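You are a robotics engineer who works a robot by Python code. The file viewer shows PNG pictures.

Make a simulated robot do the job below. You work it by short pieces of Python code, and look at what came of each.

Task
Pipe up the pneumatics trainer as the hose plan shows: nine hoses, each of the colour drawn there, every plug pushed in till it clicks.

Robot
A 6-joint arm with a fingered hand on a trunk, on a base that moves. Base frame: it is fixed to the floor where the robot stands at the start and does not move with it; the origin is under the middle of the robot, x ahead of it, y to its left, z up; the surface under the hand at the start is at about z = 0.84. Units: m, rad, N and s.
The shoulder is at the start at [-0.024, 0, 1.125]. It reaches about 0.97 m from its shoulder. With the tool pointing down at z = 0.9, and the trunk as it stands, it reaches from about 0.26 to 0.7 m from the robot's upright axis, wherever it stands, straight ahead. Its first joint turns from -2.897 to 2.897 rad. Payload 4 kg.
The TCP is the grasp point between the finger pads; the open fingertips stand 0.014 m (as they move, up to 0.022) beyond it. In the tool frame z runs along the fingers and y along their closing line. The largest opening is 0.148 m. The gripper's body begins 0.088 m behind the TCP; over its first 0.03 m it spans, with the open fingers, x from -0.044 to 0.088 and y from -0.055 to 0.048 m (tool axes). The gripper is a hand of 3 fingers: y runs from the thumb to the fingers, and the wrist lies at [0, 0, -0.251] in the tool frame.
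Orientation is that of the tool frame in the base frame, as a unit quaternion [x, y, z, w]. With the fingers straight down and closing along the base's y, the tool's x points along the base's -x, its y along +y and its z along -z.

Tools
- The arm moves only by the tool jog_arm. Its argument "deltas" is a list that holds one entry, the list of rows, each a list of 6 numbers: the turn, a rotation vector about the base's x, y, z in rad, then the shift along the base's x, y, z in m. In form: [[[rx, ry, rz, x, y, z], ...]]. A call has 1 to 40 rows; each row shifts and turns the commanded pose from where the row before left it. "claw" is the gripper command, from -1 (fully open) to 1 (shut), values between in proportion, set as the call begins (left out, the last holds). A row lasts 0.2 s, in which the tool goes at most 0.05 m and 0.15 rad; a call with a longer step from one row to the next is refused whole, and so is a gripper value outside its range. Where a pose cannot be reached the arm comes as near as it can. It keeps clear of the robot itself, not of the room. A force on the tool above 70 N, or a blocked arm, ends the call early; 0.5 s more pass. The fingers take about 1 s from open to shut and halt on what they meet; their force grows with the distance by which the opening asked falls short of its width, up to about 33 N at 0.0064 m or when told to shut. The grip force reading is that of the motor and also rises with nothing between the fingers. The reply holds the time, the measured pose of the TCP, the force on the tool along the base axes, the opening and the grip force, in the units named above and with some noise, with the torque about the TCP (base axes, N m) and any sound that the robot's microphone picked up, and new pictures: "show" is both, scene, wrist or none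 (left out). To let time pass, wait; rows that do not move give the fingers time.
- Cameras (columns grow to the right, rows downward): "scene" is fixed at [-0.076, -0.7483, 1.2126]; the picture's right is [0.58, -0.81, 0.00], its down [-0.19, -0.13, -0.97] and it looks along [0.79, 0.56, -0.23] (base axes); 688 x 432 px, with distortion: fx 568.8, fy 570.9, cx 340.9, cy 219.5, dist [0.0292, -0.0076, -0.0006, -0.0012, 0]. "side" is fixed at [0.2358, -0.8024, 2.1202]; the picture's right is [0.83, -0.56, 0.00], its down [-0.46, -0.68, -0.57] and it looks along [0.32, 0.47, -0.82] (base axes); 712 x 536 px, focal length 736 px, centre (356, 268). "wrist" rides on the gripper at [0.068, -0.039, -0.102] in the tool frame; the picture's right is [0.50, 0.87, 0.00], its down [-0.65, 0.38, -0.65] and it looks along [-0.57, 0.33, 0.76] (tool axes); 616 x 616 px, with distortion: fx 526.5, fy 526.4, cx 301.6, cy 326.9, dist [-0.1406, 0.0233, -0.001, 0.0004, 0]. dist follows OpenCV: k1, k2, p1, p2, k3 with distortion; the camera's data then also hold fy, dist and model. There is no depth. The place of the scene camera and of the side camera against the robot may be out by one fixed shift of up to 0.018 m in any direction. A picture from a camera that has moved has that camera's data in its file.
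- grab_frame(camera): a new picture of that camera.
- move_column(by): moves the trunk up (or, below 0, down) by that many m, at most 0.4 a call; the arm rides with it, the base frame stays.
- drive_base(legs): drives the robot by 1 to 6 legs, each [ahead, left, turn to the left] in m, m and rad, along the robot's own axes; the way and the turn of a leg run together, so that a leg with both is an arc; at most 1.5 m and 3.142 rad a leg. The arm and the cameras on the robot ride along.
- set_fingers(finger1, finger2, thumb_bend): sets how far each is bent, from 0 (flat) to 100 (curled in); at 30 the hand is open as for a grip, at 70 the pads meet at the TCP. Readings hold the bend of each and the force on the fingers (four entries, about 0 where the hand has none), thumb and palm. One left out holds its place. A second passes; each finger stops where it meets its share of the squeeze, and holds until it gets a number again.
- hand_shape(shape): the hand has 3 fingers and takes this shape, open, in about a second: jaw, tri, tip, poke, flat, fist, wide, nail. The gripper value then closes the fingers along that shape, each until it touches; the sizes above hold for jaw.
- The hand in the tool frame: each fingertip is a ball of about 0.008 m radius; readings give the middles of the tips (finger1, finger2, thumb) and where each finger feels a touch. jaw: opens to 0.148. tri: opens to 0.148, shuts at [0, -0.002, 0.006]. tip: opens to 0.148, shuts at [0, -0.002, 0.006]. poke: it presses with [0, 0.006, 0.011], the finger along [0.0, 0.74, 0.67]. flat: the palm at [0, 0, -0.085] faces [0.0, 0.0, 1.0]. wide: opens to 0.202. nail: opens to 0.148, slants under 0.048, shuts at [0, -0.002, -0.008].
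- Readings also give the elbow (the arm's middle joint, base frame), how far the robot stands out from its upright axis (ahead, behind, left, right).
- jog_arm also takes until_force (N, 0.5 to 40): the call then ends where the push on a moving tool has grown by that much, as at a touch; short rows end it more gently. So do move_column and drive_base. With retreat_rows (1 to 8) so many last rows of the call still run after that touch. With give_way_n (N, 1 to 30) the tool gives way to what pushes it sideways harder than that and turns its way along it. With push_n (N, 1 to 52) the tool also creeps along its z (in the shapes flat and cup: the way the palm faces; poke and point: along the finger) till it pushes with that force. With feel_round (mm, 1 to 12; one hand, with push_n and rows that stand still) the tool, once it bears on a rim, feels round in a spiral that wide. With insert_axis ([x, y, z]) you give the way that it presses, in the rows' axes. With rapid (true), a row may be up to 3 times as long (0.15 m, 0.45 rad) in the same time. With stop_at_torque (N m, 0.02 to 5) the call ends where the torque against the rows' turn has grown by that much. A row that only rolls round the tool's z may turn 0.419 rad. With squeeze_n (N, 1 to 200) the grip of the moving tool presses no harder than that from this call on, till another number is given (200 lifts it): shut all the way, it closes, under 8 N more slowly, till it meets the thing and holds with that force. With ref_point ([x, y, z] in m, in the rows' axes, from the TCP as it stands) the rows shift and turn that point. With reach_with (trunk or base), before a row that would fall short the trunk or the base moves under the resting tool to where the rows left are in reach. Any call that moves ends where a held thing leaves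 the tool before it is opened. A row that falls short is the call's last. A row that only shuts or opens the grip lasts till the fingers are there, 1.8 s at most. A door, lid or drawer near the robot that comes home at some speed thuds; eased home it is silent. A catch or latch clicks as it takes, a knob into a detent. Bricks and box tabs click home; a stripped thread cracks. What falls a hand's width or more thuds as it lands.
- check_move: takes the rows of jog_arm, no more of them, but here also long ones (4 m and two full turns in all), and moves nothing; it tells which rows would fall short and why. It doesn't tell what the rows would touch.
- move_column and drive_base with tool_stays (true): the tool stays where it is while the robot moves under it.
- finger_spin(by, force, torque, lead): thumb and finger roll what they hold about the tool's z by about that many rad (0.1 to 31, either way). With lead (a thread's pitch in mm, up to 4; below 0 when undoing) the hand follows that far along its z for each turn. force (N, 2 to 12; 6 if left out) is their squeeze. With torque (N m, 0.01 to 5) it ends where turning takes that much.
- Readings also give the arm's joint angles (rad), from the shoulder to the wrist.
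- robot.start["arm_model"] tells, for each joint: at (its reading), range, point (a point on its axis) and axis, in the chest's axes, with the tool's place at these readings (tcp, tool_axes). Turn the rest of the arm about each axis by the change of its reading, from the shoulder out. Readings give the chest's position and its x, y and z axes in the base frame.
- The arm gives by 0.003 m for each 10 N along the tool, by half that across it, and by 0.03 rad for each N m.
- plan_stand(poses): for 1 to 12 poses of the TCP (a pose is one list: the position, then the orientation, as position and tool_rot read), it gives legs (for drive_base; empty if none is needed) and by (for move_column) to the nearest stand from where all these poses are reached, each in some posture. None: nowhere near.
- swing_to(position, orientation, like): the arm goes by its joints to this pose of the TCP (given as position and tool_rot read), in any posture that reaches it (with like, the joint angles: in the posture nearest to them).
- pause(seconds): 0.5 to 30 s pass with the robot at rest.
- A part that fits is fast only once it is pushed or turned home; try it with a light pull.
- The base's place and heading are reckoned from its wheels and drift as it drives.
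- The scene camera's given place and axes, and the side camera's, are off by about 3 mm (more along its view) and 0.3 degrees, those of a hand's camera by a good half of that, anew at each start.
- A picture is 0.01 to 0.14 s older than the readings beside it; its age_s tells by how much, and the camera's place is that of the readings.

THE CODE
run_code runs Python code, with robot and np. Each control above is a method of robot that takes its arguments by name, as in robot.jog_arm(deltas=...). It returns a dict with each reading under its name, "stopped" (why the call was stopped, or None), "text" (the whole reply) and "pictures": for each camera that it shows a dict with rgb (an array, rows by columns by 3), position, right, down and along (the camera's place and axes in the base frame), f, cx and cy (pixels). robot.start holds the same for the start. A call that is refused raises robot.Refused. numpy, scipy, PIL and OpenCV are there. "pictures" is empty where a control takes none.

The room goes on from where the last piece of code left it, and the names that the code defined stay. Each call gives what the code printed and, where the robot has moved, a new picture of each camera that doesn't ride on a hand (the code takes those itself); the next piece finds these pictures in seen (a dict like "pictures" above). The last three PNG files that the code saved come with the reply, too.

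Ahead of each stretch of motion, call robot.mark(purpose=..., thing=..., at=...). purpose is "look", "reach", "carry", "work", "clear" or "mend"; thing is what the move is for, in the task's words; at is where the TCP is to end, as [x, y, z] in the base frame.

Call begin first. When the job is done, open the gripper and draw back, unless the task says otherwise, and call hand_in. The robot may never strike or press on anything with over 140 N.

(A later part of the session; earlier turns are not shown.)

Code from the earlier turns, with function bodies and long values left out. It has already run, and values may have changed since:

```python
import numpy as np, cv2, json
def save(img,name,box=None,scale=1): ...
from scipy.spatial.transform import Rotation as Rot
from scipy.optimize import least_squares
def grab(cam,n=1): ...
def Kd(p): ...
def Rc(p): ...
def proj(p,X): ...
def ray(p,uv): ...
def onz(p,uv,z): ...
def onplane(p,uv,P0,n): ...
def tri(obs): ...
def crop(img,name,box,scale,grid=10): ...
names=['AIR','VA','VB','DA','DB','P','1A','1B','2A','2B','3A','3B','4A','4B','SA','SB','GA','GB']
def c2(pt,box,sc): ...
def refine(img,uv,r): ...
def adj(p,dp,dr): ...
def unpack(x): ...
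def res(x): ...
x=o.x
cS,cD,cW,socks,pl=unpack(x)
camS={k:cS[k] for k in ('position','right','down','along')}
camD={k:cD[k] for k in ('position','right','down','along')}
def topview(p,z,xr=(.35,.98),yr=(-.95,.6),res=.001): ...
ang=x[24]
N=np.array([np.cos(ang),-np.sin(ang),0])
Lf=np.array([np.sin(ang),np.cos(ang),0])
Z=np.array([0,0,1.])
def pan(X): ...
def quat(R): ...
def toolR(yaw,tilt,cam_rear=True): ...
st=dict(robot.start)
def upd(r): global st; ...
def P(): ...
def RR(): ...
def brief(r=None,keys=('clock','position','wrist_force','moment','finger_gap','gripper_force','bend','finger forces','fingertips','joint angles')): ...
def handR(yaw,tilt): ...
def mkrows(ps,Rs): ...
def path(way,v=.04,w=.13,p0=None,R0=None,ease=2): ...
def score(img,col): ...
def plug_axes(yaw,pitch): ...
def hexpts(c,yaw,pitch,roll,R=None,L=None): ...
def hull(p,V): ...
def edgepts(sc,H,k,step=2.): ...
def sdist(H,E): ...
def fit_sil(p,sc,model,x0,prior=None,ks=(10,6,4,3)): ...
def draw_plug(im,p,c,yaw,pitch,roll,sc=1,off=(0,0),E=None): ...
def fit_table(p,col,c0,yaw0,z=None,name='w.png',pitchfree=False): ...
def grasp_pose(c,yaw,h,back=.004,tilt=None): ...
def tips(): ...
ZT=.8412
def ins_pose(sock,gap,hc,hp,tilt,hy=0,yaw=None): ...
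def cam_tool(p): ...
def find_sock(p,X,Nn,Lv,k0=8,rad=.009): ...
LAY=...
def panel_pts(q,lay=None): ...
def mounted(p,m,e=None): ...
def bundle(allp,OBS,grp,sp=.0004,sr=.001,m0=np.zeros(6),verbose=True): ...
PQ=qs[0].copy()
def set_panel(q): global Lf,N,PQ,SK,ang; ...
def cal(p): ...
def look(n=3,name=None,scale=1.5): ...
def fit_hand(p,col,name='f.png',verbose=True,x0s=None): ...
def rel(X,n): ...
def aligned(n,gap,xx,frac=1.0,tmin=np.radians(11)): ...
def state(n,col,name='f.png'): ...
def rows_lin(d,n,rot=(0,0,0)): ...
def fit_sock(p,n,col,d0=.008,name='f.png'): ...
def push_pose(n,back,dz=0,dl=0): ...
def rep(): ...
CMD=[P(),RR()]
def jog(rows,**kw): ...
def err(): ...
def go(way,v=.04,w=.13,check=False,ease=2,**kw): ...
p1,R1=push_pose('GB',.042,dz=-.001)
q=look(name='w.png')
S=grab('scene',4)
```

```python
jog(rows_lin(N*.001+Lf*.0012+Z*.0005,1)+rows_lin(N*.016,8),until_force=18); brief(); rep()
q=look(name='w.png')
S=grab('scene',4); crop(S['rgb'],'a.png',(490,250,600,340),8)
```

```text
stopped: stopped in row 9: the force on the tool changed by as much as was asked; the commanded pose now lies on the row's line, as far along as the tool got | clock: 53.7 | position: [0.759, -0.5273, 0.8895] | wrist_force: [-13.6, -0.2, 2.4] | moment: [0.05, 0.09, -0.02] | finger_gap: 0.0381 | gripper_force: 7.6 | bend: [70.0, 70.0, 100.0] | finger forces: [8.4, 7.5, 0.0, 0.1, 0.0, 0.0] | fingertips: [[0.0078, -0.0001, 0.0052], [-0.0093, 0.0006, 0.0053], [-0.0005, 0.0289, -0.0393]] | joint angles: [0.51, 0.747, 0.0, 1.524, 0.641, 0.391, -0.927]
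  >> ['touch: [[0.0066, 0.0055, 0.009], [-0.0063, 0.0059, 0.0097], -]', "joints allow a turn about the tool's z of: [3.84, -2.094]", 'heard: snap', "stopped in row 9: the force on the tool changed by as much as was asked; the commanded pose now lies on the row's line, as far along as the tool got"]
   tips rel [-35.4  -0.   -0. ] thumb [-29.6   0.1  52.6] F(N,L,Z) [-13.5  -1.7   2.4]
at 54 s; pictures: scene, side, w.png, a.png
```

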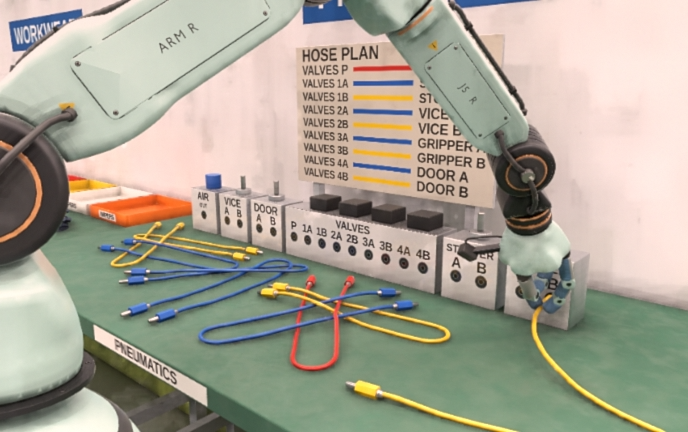

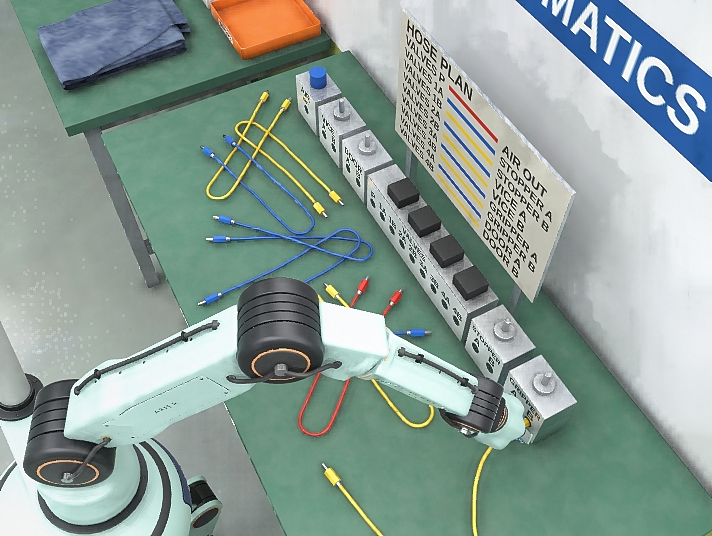

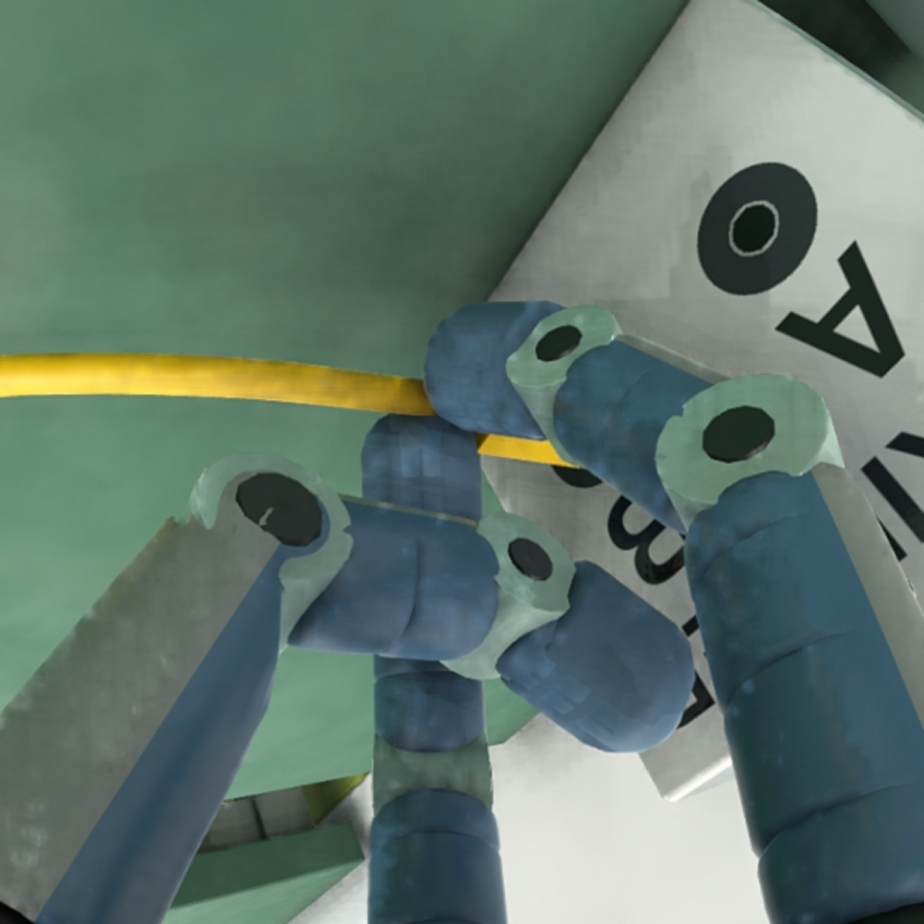

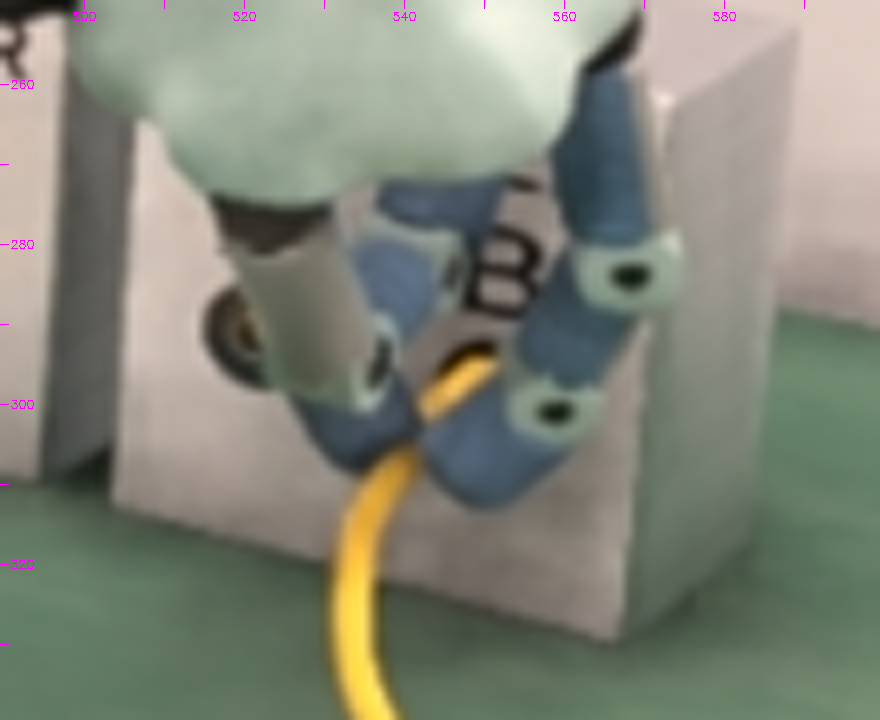

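```python
LOG=[]
def logerr():
    LOG.append((np.array(st['joint angles']),P()-CMD[0],Rot.from_matrix(RR()@CMD[1].T).as_rotvec(),np.array(st['wrist_force'])))
def mark(purpose,thing,at): robot.mark(purpose=purpose,thing=thing,at=[float(v) for v in at])
mark('clear','yellow hose, plug in GRIPPER B',P()-N*.012)
jog(rows_lin(-N*.016,3)); brief(); rep()
upd(robot.set_fingers(finger1=61,finger2=61)); rep(); CMD[:]=[P(),RR()]
q=look(); y,cc=fit_sock(q,'GB','Y',.015,name='g.png')
# world (start) frame -> the robot's present frame, by the panel
PW=np.r_[socks['P'],x[24]]
def w2r(X):
    d=np.array(X)-PW[:3]; th=-(PQ[3]-PW[3]); c_,s_=np.cos(th),np.sin(th)
    return PQ[:3]+np.array([c_*d[0]-s_*d[1],s_*d[0]+c_*d[1],d[2]])
def fixed(cam,n=4):
    p=grab(cam,n); cc_=camS if cam=='scene' else camD; th=-(PQ[3]-PW[3]); Rz=Rot.from_rotvec([0,0,th]).as_matrix()
    p['position']=w2r(cc_['position'])
    for k in ('right','down','along'): p[k]=Rz@cc_[k]
    return p
PIN=np.array([0,.0075,.006])
c=w2r(pl['Ra']); yaw=np.radians(31)
g,Rg=grasp_pose(c,yaw,ZT+.009,back=.001)
way=[(P()-N*.02+Z*.05,None),((P()+g)/2+Z*.08-N*.02,handR((yaw-ang)/2,np.radians(22))),(g+Z*.04,Rg)]
go(way,check=True)
```

```text
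stopped: stopped in row 3: the held thing left the tool; the commanded pose is now the measured one | clock: 55.2 | position: [0.7537, -0.5277, 0.8911] | wrist_force: [2.5, -0.5, 0.4] | moment: [-0.01, -0.03, 0.04] | finger_gap: 0.037 | gripper_force: 0.0 | bend: [69.0, 68.0, 100.0] | finger forces: [0.1, 0.0, 0.0, 0.1, 0.0, 0.1] | fingertips: [[0.0095, 0.0051, 0.0064], [-0.0095, 0.0043, 0.0066], [-0.0002, 0.0278, -0.04]] | joint angles: [0.517, 0.726, 0.0, 1.574, 0.733, 0.356, -1.025]
  >> ["joints allow a turn about the tool's z of: [4.014, -1.92]", 'stopped in row 3: the held thing left the tool; the commanded pose is now the measured one']
   tips rel [-36.   -0.3   2.6] thumb [-37.   -0.4  54.5] F(N,L,Z) [ 2.5 -0.2  0.4]
   tips rel [-32.1   0.3   5. ] thumb [-38.    0.   52.8] F(N,L,Z) [-0.2 -0.3  0.2]
GB stem depth mm 17.4 left,up,roll deg [ 1.8  6.3 -4. ] off [-0.9  0.4] fit 0.32 0.57
15 rows every row is in reach
fingertips at the last pose, as now bent (base frame): [[0.724, -0.089, 0.892], [0.746, -0.125, 0.892], [0.735, -0.107, 0.94]]
at 56 s; pictures: scene, side, g.png
```

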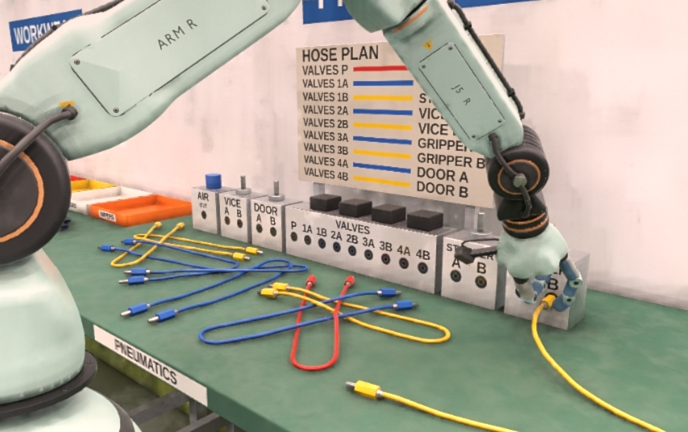

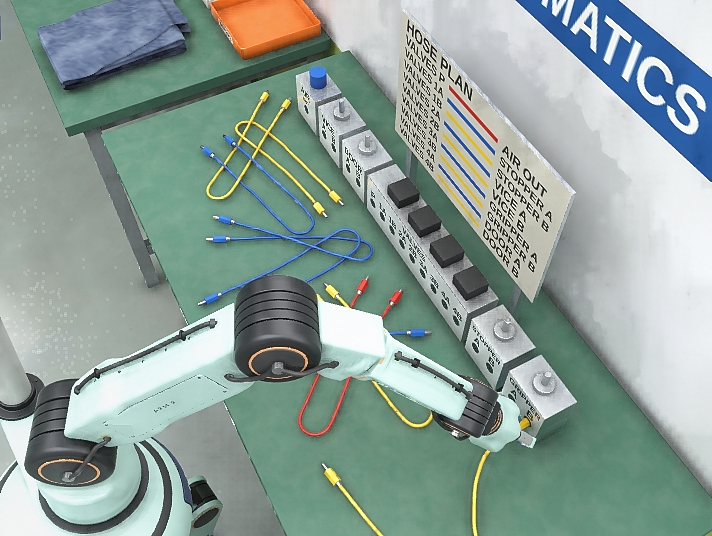

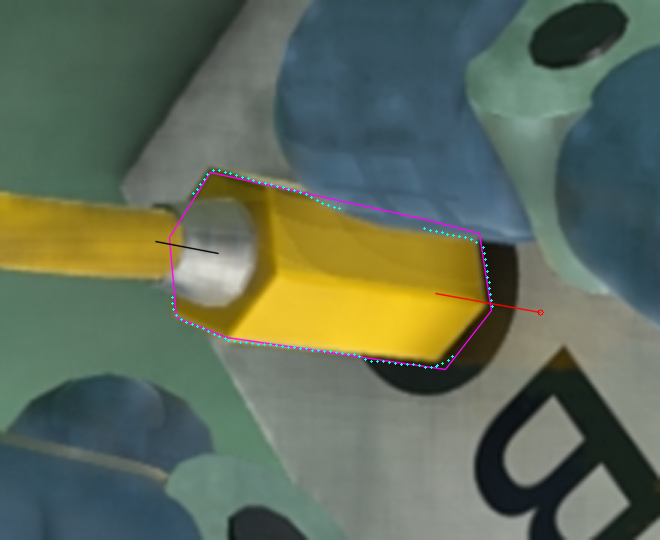

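```python
mark('reach','red hose, first plug',g)
go(way); brief(); err(); logerr()
q=look(name='w.png'); c,yaw=fit_table(q,'R',c,yaw,name='f.png')
```

```text
stopped: None | clock: 59.8 | position: [0.7241, -0.1138, 0.8932] | wrist_force: [0.1, 0.0, 0.7] | moment: [-0.02, -0.02, 0.03] | finger_gap: 0.0366 | gripper_force: 0.0 | bend: [61.0, 61.0, 99.0] | finger forces: [0.0, 0.0, 0.0, 0.0, 0.0, 0.1] | fingertips: [[0.0213, 0.0114, 0.0057], [-0.0204, 0.0114, 0.0065], [0.0002, 0.0288, -0.0377]] | joint angles: [-0.157, 0.581, 0.0, 1.794, 0.333, 0.325, -0.682]
  >> ["joints allow a turn about the tool's z of: [3.665, -2.269]"]
   meas-cmd (N,L,Z) mm [ 0.4  1.3 -0.1] rot mrad [-3. -4. -1.]
plug [ 0.7315 -0.1079  0.8482] yaw 28.8 roll -1.1 fit 0.13 0.85
at 60 s; pictures: scene, side, w.png, f.png
```

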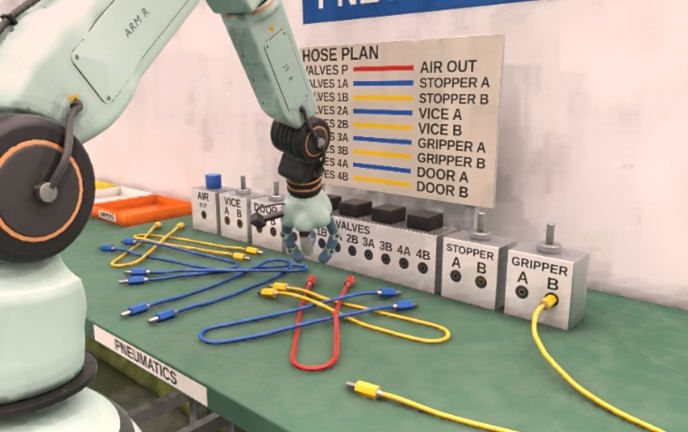

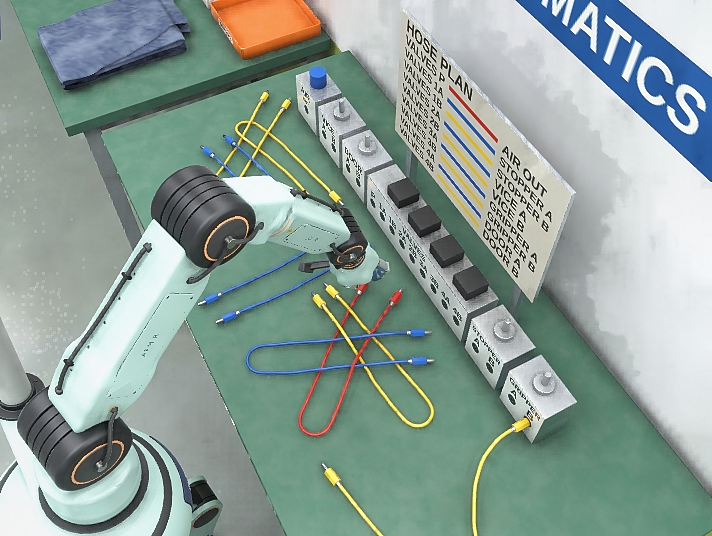

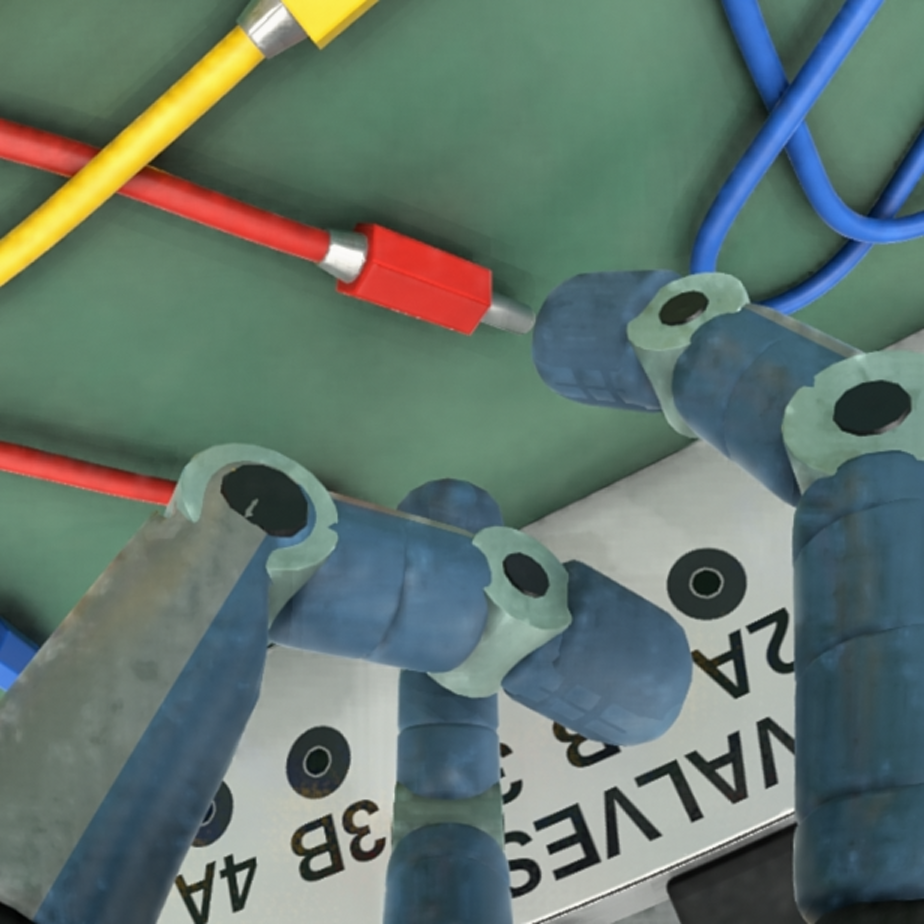

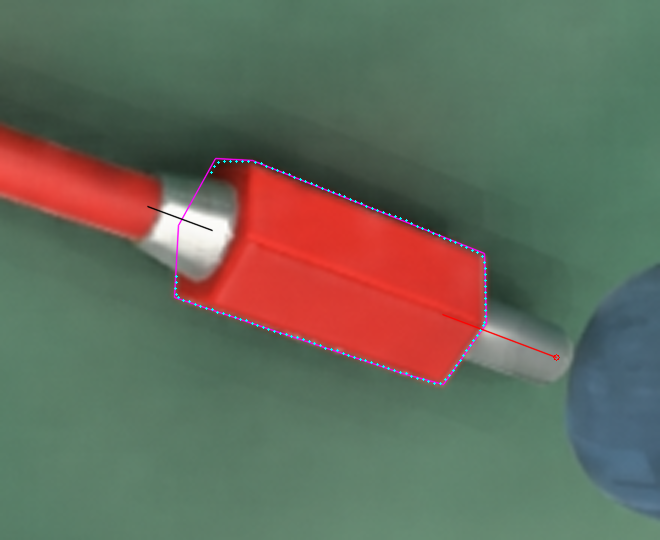

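```python
TILT=np.radians(23)
def down_and_pinch(c,yaw,h=.0088,back=.001,num=69,tilt=None):
    g,Rg=grasp_pose(c,yaw,c[2]-.007+h,back=back,tilt=tilt)
    off=P()-CMD[0]; off[2]=0
    go([(g-off*.5,Rg)],v=.016); err(); logerr()
    t=tips()[:2]; a,b,_=plug_axes(yaw,0); print('   open tips rel plug (along,left,height)',((t-[c[0],c[1],ZT])@np.array([a,b,Z]).T*1000).round(1).tolist(),'F',st['wrist_force'])
    upd(robot.set_fingers(finger1=num,finger2=num)); brief(keys=('clock','wrist_force','bend','finger forces','fingertips'))
    t=tips()[:2]; print('   shut tips rel plug',((t-[c[0],c[1],ZT])@np.array([a,b,Z]).T*1000).round(1).tolist())
down_and_pinch(c,yaw)
mark('carry','red hose, plug for VALVES P',SK['P']-N*.05)
jog([[0,0,0,0,0,z] for z in (.0015,.002,.003,.005,.006)]); brief()
q=look(); xx=fit_hand(q,'R')
```

```text
meas-cmd (N,L,Z) mm [-0.2  1.3  1.4] rot mrad [-0.  2. -3.]
   open tips rel plug (along,left,height) [[2.6, 22.1, 12.0], [2.8, -19.6, 11.2]] F [-0.3, -0.5, -0.5]
stopped: None | clock: 62.4 | wrist_force: [2.6, 0.7, 6.7] | bend: [67.0, 67.0, 100.0] | finger forces: [12.7, 13.4, 0.1, 0.0, 0.1, 0.1] | fingertips: [[0.0117, 0.0029, 0.0083], [-0.0117, 0.0042, 0.0075], [0.0002, 0.0288, -0.0377]]
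  >> ['mean force: [1.47, 1.09, 3.52]', 'touch: [[0.0073, 0.0028, 0.0101], [-0.0066, 0.0032, 0.0096], -]']
   shut tips rel plug [[-3.3, 11.1, 8.8], [-2.4, -12.3, 10.1]]
stopped: None | clock: 63.9 | position: [0.7224, -0.1132, 0.8701] | wrist_force: [-0.3, -0.7, -1.2] | moment: [0.01, -0.01, 0.0] | finger_gap: 0.0375 | gripper_force: 10.2 | bend: [67.0, 68.0, 100.0] | finger forces: [10.5, 10.6, 0.0, 0.1, 0.1, 0.0] | fingertips: [[0.0109, 0.0039, 0.0071], [-0.0098, 0.0048, 0.0075], [0.0002, 0.0288, -0.0377]] | joint angles: [-0.155, 0.614, 0.0, 1.843, 0.585, 0.209, -0.901]
  >> ['touch: [[0.0071, 0.0046, 0.0118], [-0.0059, 0.0047, 0.0112], -]', "joints allow a turn about the tool's z of: [4.014, -2.094]"]
in hand: centre [-0.0006  0.0024  0.0129] rel tips [-0.0011 -0.002   0.0056] yaw,pitch,roll [-0.5 19.  -1.5] fit 0.2 0.48
at 64 s; pictures: scene, side, f.png
```

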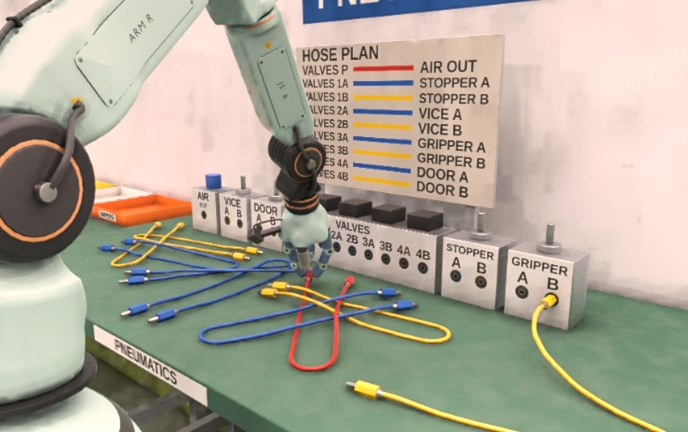

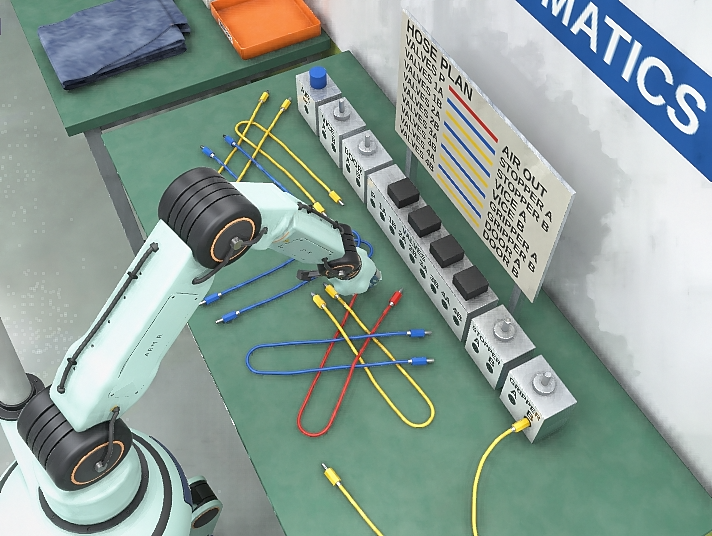

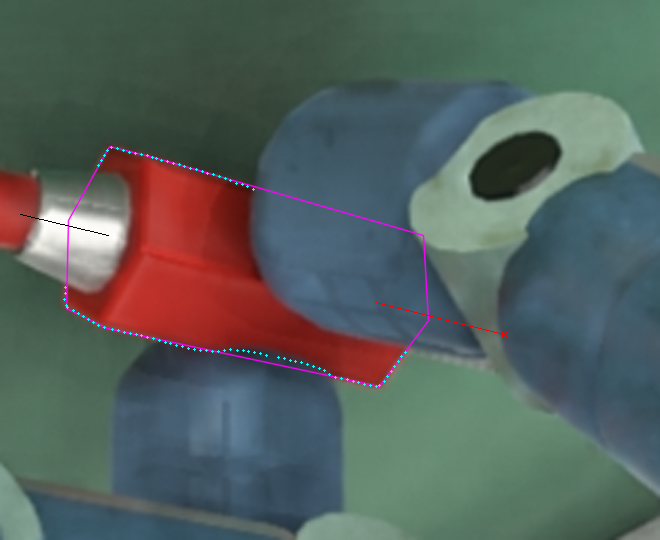

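```python
CUR='P'
def carry(n,xx,via=(),gap=.016,v=.03,w=.12,check=False):
    x2=xx.copy(); x2[3]=0; x2[4]=min(xx[4],TILT-np.radians(5))
    p1,R1=aligned(n,gap,x2,1.0,tmin=np.radians(14))
    way=list(via)+[(p1-N*.02+Z*.006,R1),(p1,R1)]
    if check: return go(way,v=v,w=w,check=True)
    go(way,v=v,w=w); brief(keys=('clock','position','wrist_force','finger forces','fingertips','joint angles')); err(); logerr()
via=[(P()+[.02,.04,.035],handR(np.radians(20),np.radians(21)))]
carry('P',xx,via,check=True)
carry('P',xx,via)
q,xx=state('P','R'); save(q['rgb'],'w.png',scale=1.5)
```

```text
10 rows every row is in reach
fingertips at the last pose, as now bent (base frame): [[0.815, 0.054, 0.891], [0.814, 0.033, 0.892], [0.823, 0.042, 0.942]]
stopped: None | clock: 66.3 | position: [0.8066, 0.0428, 0.8963] | wrist_force: [-0.8, 0.3, -0.7] | finger forces: [12.0, 11.8, 0.0, 0.0, 0.0, 0.1] | fingertips: [[0.0105, 0.0035, 0.0068], [-0.0086, 0.0062, 0.0073], [0.0002, 0.0288, -0.0377]] | joint angles: [-0.463, 0.906, 0.0, 1.112, -0.328, 0.763, 0.771]
  >> ['touch: [[0.0086, 0.0056, 0.0141], [-0.0033, 0.0052, 0.0102], -]', "joints allow a turn about the tool's z of: [2.094, -3.665]"]
   meas-cmd (N,L,Z) mm [-1.3  0.  -0.1] rot mrad [-1.  1.  6.]
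in hand: centre [-0.001   0.0033  0.0146] rel tips [-0.002  -0.0016  0.0076] yaw,pitch,roll [-16.2  -2.5  -5.4] fit 0.22 0.55
tip rel P [-18.4  10.4   8.1] centre rel [-45.3   1.9  -2. ] dir left,up deg [16.2 19.3]
    DB [ 0.1 -0.5] 11.16
    2A [-2.1 -0.8] 11.14
    2B [-2.7 -0.9] 11.1
at 66 s; pictures: scene, side, f.png, w.png
```

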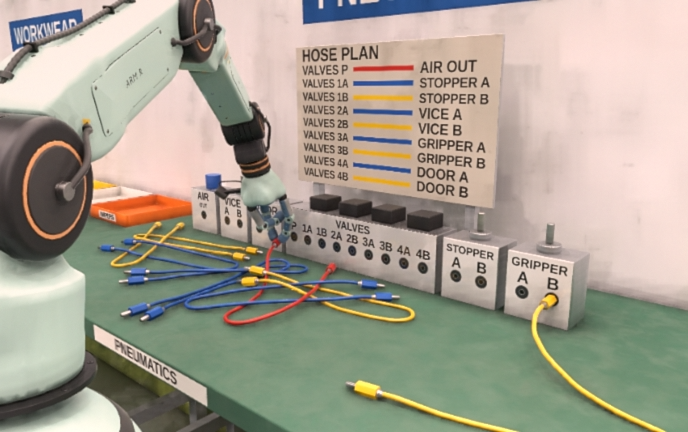

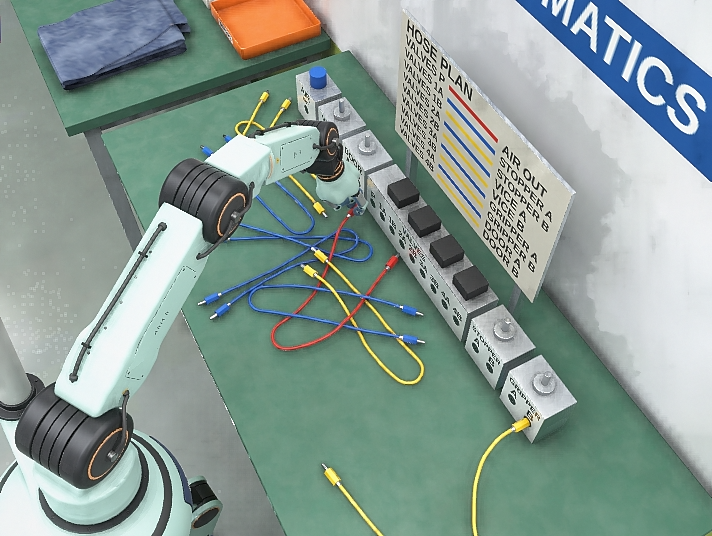

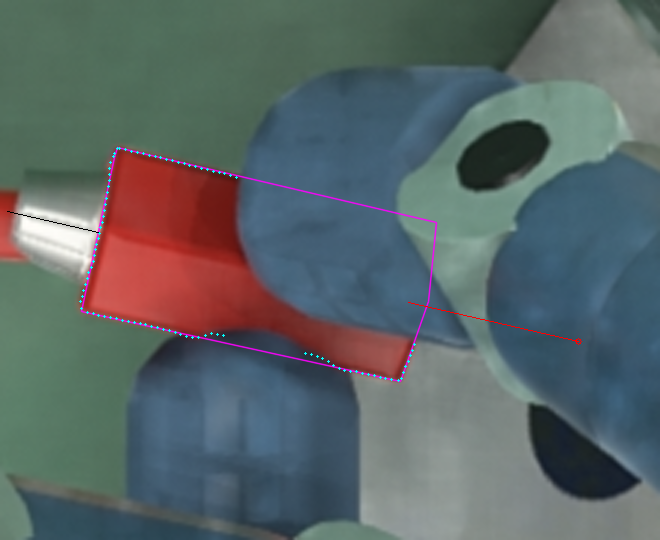

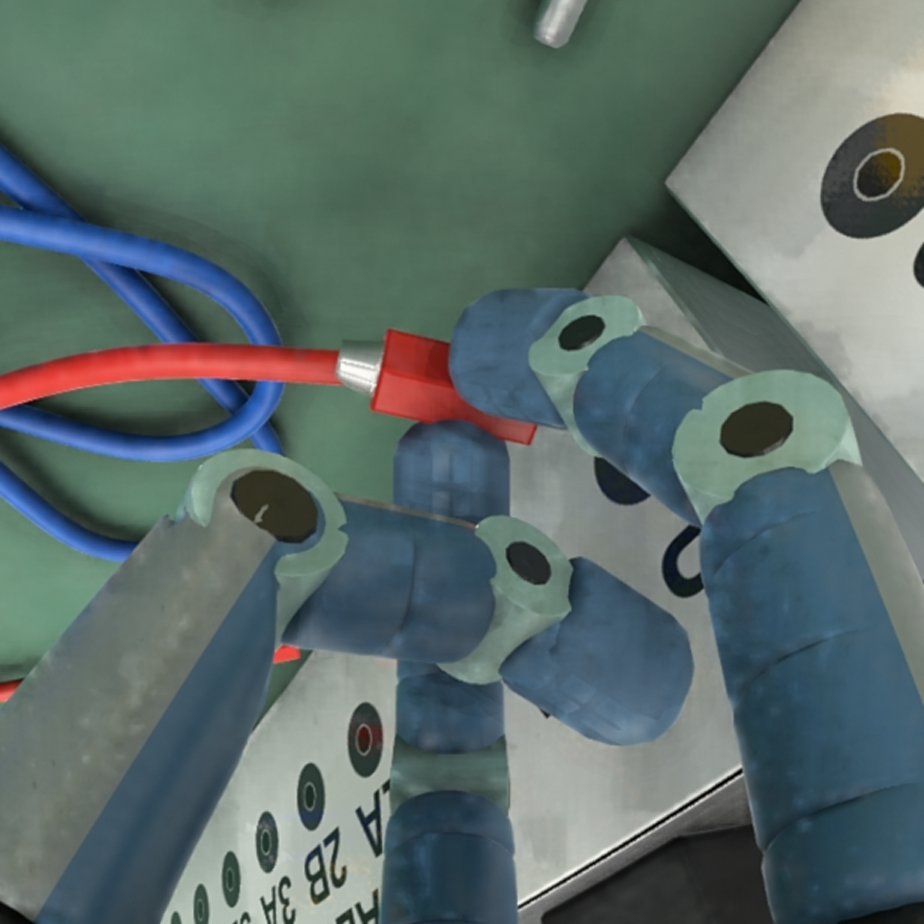

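```python
def local_panel(q,n,k0=5,span=.2,apply=True,sp=.0015):
    global SK
    base=panel_pts(PQ); ob=[]
    for k in names:
        if abs(LAY[k]-LAY[n])<span:
            f=find_sock(q,base[k],N,Lf,k0=k0,rad=.011)
            if f: ob.append((k,f[0]))
    if not ob: print('   no sockets seen'); return
    f=lambda d: np.r_[((proj(q,[base[k]+d for k,_ in ob])-np.array([u for _,u in ob]))/.6).ravel(),d[:2]/sp,d[2]/.0007]
    o=least_squares(f,np.zeros(3),x_scale=.001,loss='soft_l1'); d=o.x
    print('   seen',[k for k,_ in ob],'panel shift (N,L,Z)',(d@np.array([N,Lf,Z]).T*1000).round(1),'res',np.abs(o.fun[:-3]).max().round(1))
    if apply: SK={k:v+d for k,v in base.items()}
def fit_hand(p,col,name='f.png',verbose=True,x0s=None):
    Rt,T=p['Rt'],p['T']; ft=np.array(p['st']['fingertips'])
    mid=(ft[0]+ft[1])/2; sc=score(p['rgb'],col)
    def mdl(y): return T+hexpts(y[:3],np.pi/2+y[3],y[4],y[5],R=.0081,L=.028)@Rt.T
    best=None
    for x0 in x0s or [np.r_[mid+[0,dy,.006],ya,pi_,0] for dy in (-.002,.003,.008) for ya,pi_ in ((0,.33),(-.2,.1),(.2,.1),(.2,.4))]:
        xx,E,md,cov=fit_sil(p,sc,mdl,x0,prior=lambda y:[(y[0]-mid[0]+.0005)/.0005,y[3]/.3,(y[4]-.25)/.5],ks=(8,5,3,2))
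        if best is None or cov>best[3]: best=(xx,E,md,cov)
    xx,E,md,cov=best
    a=plug_axes(np.pi/2+xx[3],xx[4])[0]
    if verbose: print('in hand: centre',xx[:3],'rel tips',xx[:3]-mid,'yaw,pitch,roll',np.degrees(xx[3:]).round(1),'fit',round(md,2),round(cov,2))
    if name:
        im=crop(p['rgb'],None,(200,170,440,350),3,0); H=hull(p,mdl(xx)); f=lambda u: tuple(np.round((np.array(u)-(200,170)+.5)*3-.5).astype(int))
        for i in range(len(H)): cv2.line(im,f(H[i]),f(H[(i+1)%len(H)]),(255,0,255),1,cv2.LINE_AA)
        for e in E: cv2.circle(im,f(e),1,(0,255,255),-1)
        u=proj(p,T+np.array([xx[:3]+a*d for d in (.03,.014,-.014,-.022)])@Rt.T)
        cv2.line(im,f(u[0]),f(u[1]),(255,0,0),1); cv2.line(im,f(u[2]),f(u[3]),(0,0,0),1); cv2.circle(im,f(u[0]),3,(255,0,0),1)
        save(im,name)
    return xx
def state(n,col,name='f.png'):
    q=look(); local_panel(q,n); xx=fit_hand(q,col,name=name); a=plug_axes(np.pi/2+xx[3],xx[4])[0]; aw=q['Rt']@a
    print('tip rel',n,(rel(q['T']+q['Rt']@(xx[:3]+.03*a),n)*1000).round(1),'centre rel',(rel(q['T']+q['Rt']@xx[:3],n)*1000).round(1),'dir left,up deg',np.degrees(np.arcsin([aw@Lf,aw[2]])).round(1))
    return q,xx
def to_mouth(n,xx,gap=.003,tmin=10,ymax=10):
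    tilt=np.clip(xx[4],np.radians(tmin),np.radians(24)); R=handR(-ang+np.clip(xx[3],-np.radians(ymax),np.radians(ymax)),tilt)
    a=plug_axes(np.pi/2+xx[3],xx[4])[0]; aw=R@a
    p=SK[n]-aw*gap/(aw@N)-R@(xx[:3]+.030*a)
    go([(p-(P()-CMD[0])*.7,R)],v=.012,w=.08); err(); logerr()
q,xx=state('P','R')
to_mouth('P',xx,gap=.004)
q,xx=state('P','R'); save(q['rgb'],'w.png',scale=1.5)
S=fixed('scene'); crop(S['rgb'],'a.png',(240,190,340,280),8)
```

```text
seen ['DB', '2A', '2B'] panel shift (N,L,Z) [-1.2  0.1  0.4] res 0.7
in hand: centre [-0.0009  0.0032  0.0145] rel tips [-0.0019 -0.0016  0.0075] yaw,pitch,roll [-16.3  -2.5  -5.2] fit 0.24 0.55
tip rel P [-17.3  10.4   7.8] centre rel [-44.2   1.9  -2.3] dir left,up deg [16.5 19.7]
   meas-cmd (N,L,Z) mm [-2.1  0.3  0.9] rot mrad [ 0. -1.  2.]
   seen ['DB', '2B'] panel shift (N,L,Z) [-0.3  0.5  1.3] res 0.3
in hand: centre [-0.0012  0.0034  0.015 ] rel tips [-0.003  -0.001   0.0079] yaw,pitch,roll [-16.6  -0.7  -5.6] fit 0.14 0.55
tip rel P [-4.   1.1 -2.1] centre rel [-33.3  -2.5  -7.5] dir left,up deg [ 7.  10.3]
at 68 s; pictures: scene, side, f.png, w.png, a.png
```

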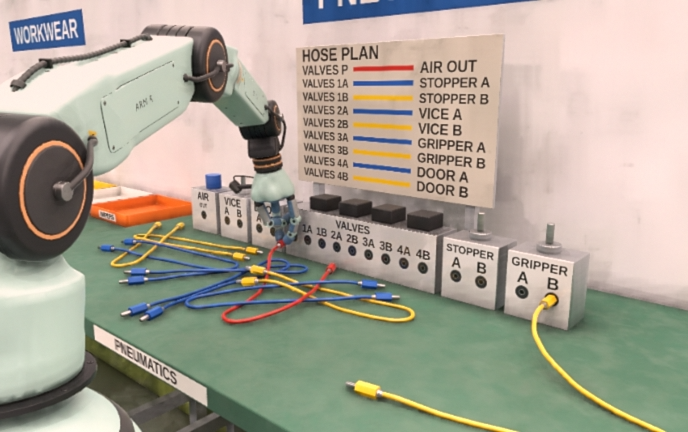

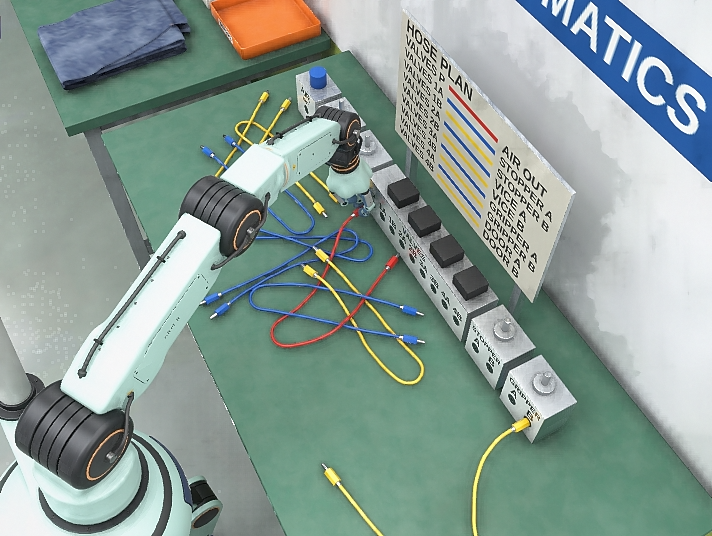

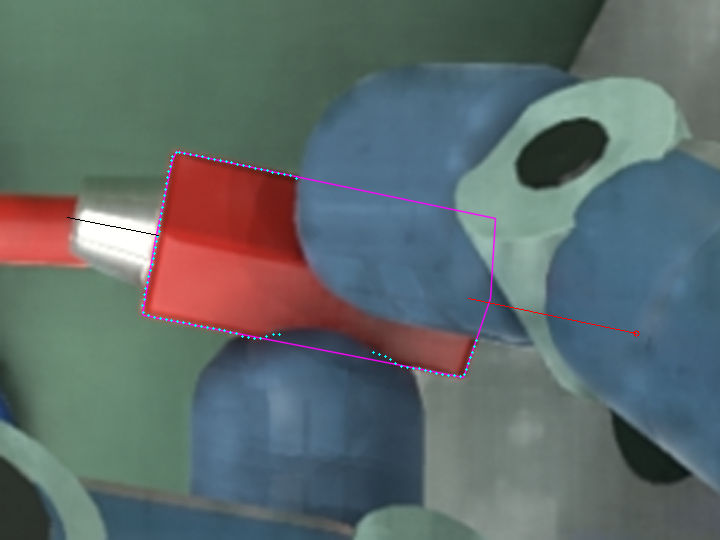

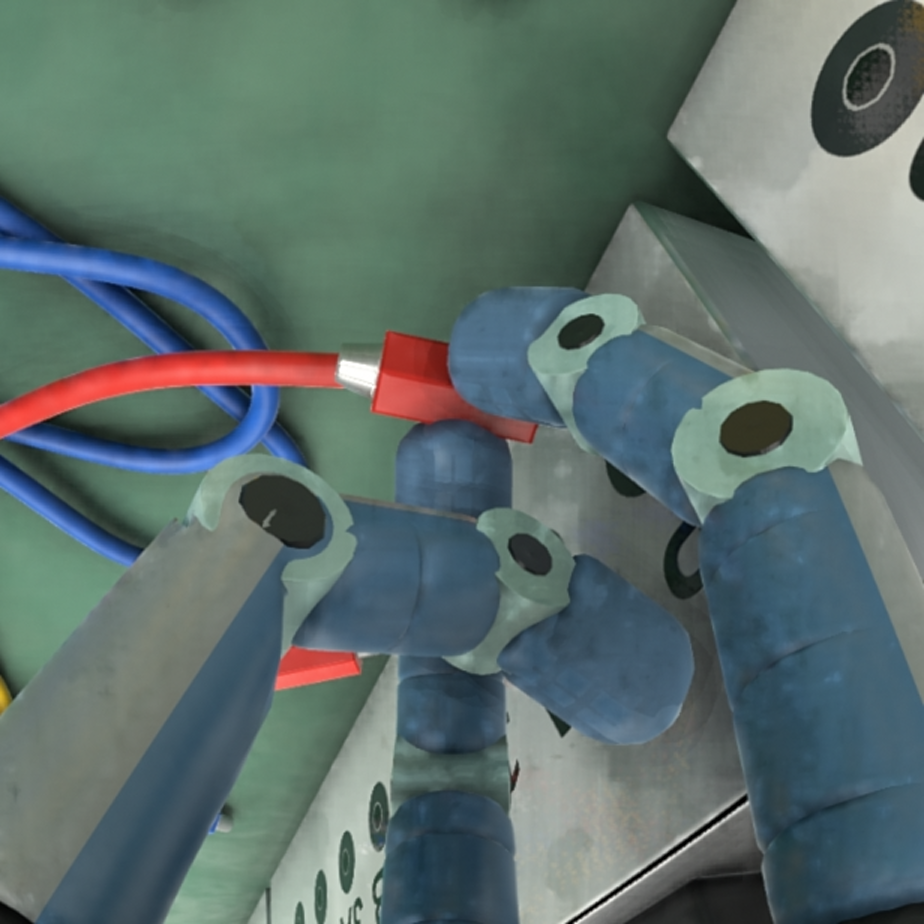

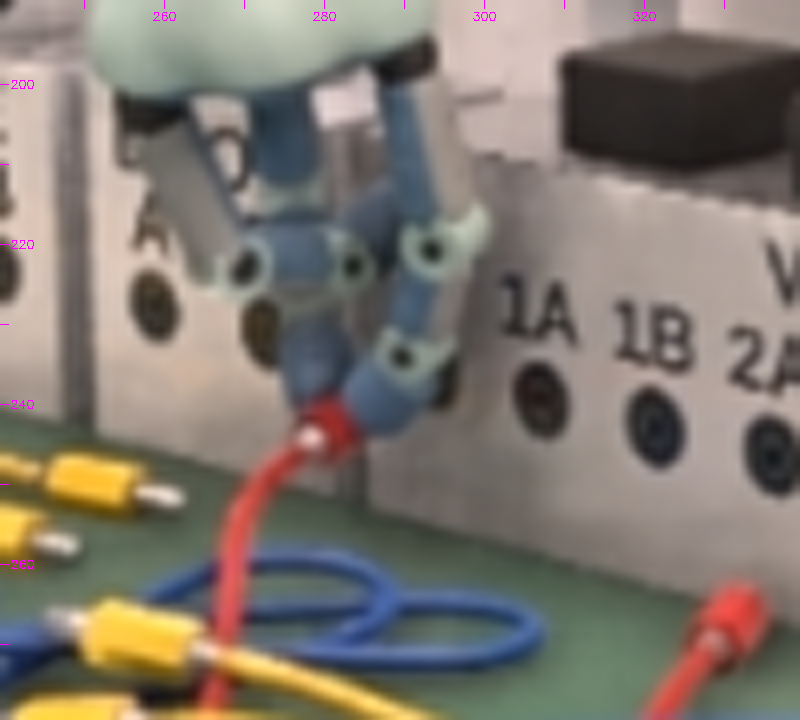

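```python
def enter(n,q,xx,depth=.011,fmax=6,tend=18):
    T,Rt=q['T'],q['Rt']; a=plug_axes(np.pi/2+xx[3],xx[4])[0]; aw=Rt@a; off=P()-CMD[0]; Roff=RR()@CMD[1].T
    tipl=xx[:3]+.03*a; g0=-(rel(T+Rt@tipl,n)[0])
    way=[]
    if g0>.002: way.append((SK[n]-aw*.001/(aw@N)-Rt@tipl-off,CMD[1]))
    way.append((SK[n]+aw*.003-Rt@tipl-off,CMD[1]))
    R2=handR(-ang+np.clip(xx[3],-.17,.17)*.3,max(np.radians(tend),min(xx[4],np.radians(22))))
    way.append((SK[n]+N*(depth+.002-.030)-Z*.002-R2@xx[:3]-off,R2))
    mark('work',f'{THING} into {LABEL[n]}',way[-1][0])
    go(way,v=.003,w=.04,ease=0,until_force=fmax); brief(keys=('clock','wrist_force','finger forces','fingertips')); rep()
LABEL={n:'VALVES '+n for n in names}; LABEL.update(AIR='AIR OUT',VA='VICE A',VB='VICE B',DA='DOOR A',DB='DOOR B',SA='STOPPER A',SB='STOPPER B',GA='GRIPPER A',GB='GRIPPER B')
THING='red hose, plug'
enter('P',q,xx)
q,xx=state('P','R'); save(q['rgb'],'w.png',scale=1.5)
```

```text
stopped: stopped in row 5: the force on the tool changed by as much as was asked; the commanded pose now lies on the row's line, as far along as the tool got | clock: 69.2 | wrist_force: [-5.5, -1.2, -1.0] | finger forces: [9.8, 4.4, 0.0, 0.0, 0.0, 0.0] | fingertips: [[0.0093, 0.012, 0.0055], [-0.0131, 0.0105, 0.0067], [-0.0002, 0.0268, -0.042]]
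  >> ['touch: [[0.0052, 0.0147, 0.0106], [-0.009, 0.0117, 0.0132], -]', "joints allow a turn about the tool's z of: [2.094, -3.665]", "stopped in row 5: the force on the tool changed by as much as was asked; the commanded pose now lies on the row's line, as far along as the tool got"]
   tips rel [-20.5  -6.4   4.3] thumb [-14.   -5.5  54.5] F(N,L,Z) [-5.3 -1.8 -1. ]
   seen ['DB', '2A', '2B'] panel shift (N,L,Z) [-1.5  0.2  0.2] res 0.3
in hand: centre [-0.0019  0.0092  0.0121] rel tips [ 0.    -0.002  0.006] yaw,pitch,roll [ 0.  18.9  0. ] fit 9 0
tip rel P [ 9.4 -7.  -5.2] centre rel [-19.9  -2.5  -1. ] dir left,up deg [-8.6 -8.1]
at 70 s; pictures: scene, side, f.png, w.png
```

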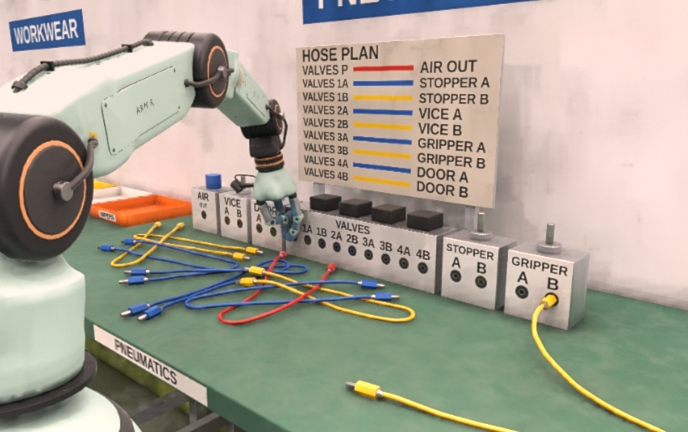

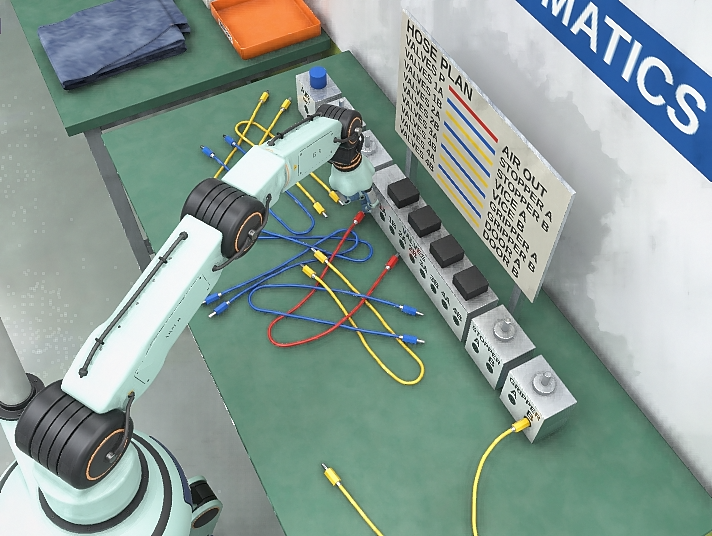

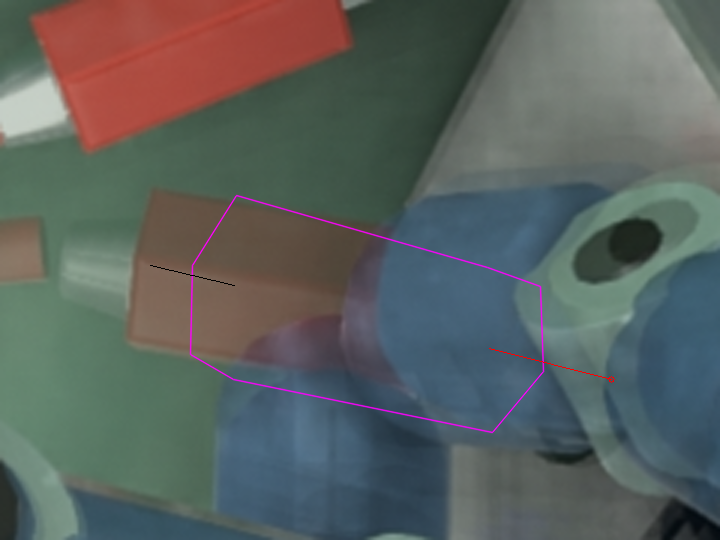

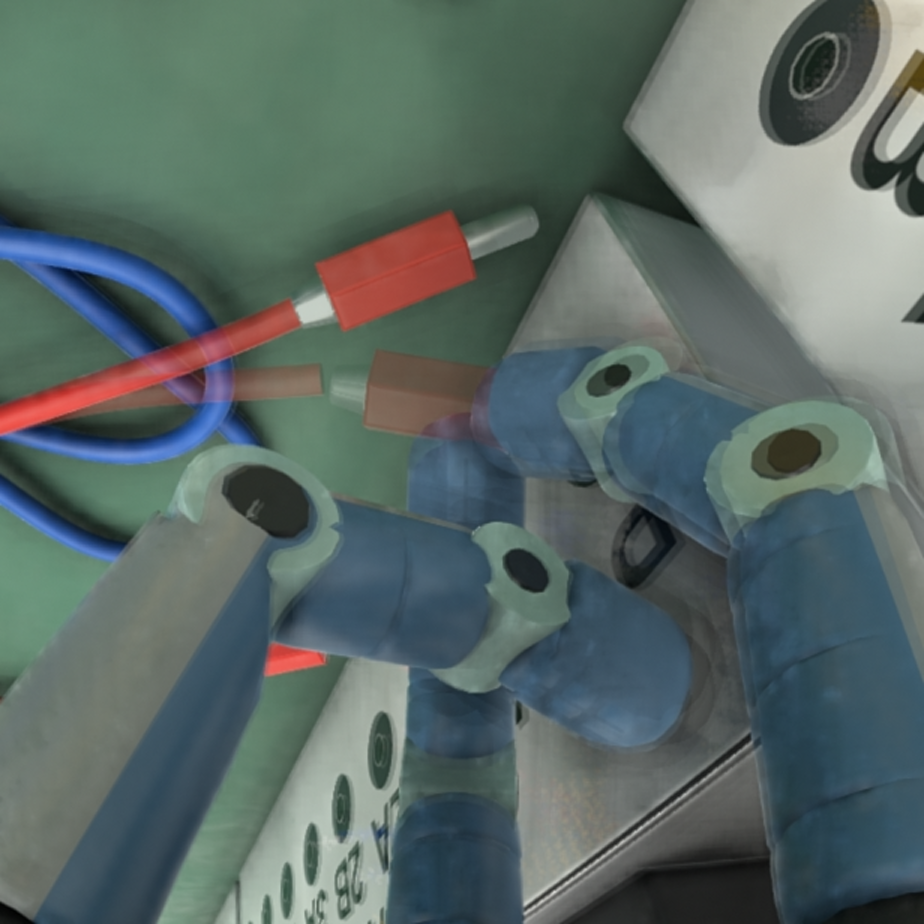

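```python
upd(robot.pause(seconds=.5)); brief(); rep()
q=look(name='w.png')
S=fixed('scene'); crop(S['rgb'],'a.png',(240,180,340,280),8)
```

```text
stopped: None | clock: 70.2 | position: [0.8284, 0.0386, 0.8948] | wrist_force: [-0.5, 0.8, 0.4] | moment: [-0.01, 0.0, 0.0] | finger_gap: 0.0419 | gripper_force: 0.0 | bend: [69.0, 73.0, 100.0] | finger forces: [0.0, 0.1, 0.0, 0.1, 0.1, 0.0] | fingertips: [[0.0107, 0.0, 0.0057], [-0.0002, 0.0057, 0.0022], [0.0001, 0.0262, -0.0427]] | joint angles: [-0.429, 1.068, 0.0, 0.754, -0.202, 1.052, 0.778]
  >> ['mean force: [-0.67, 0.2, 0.12]']
   tips rel [-25.6   3.3   6.4] thumb [-12.8  -4.2  56.7] F(N,L,Z) [-0.6  0.7  0.4]
at 70 s; pictures: scene, side, w.png, a.png
```

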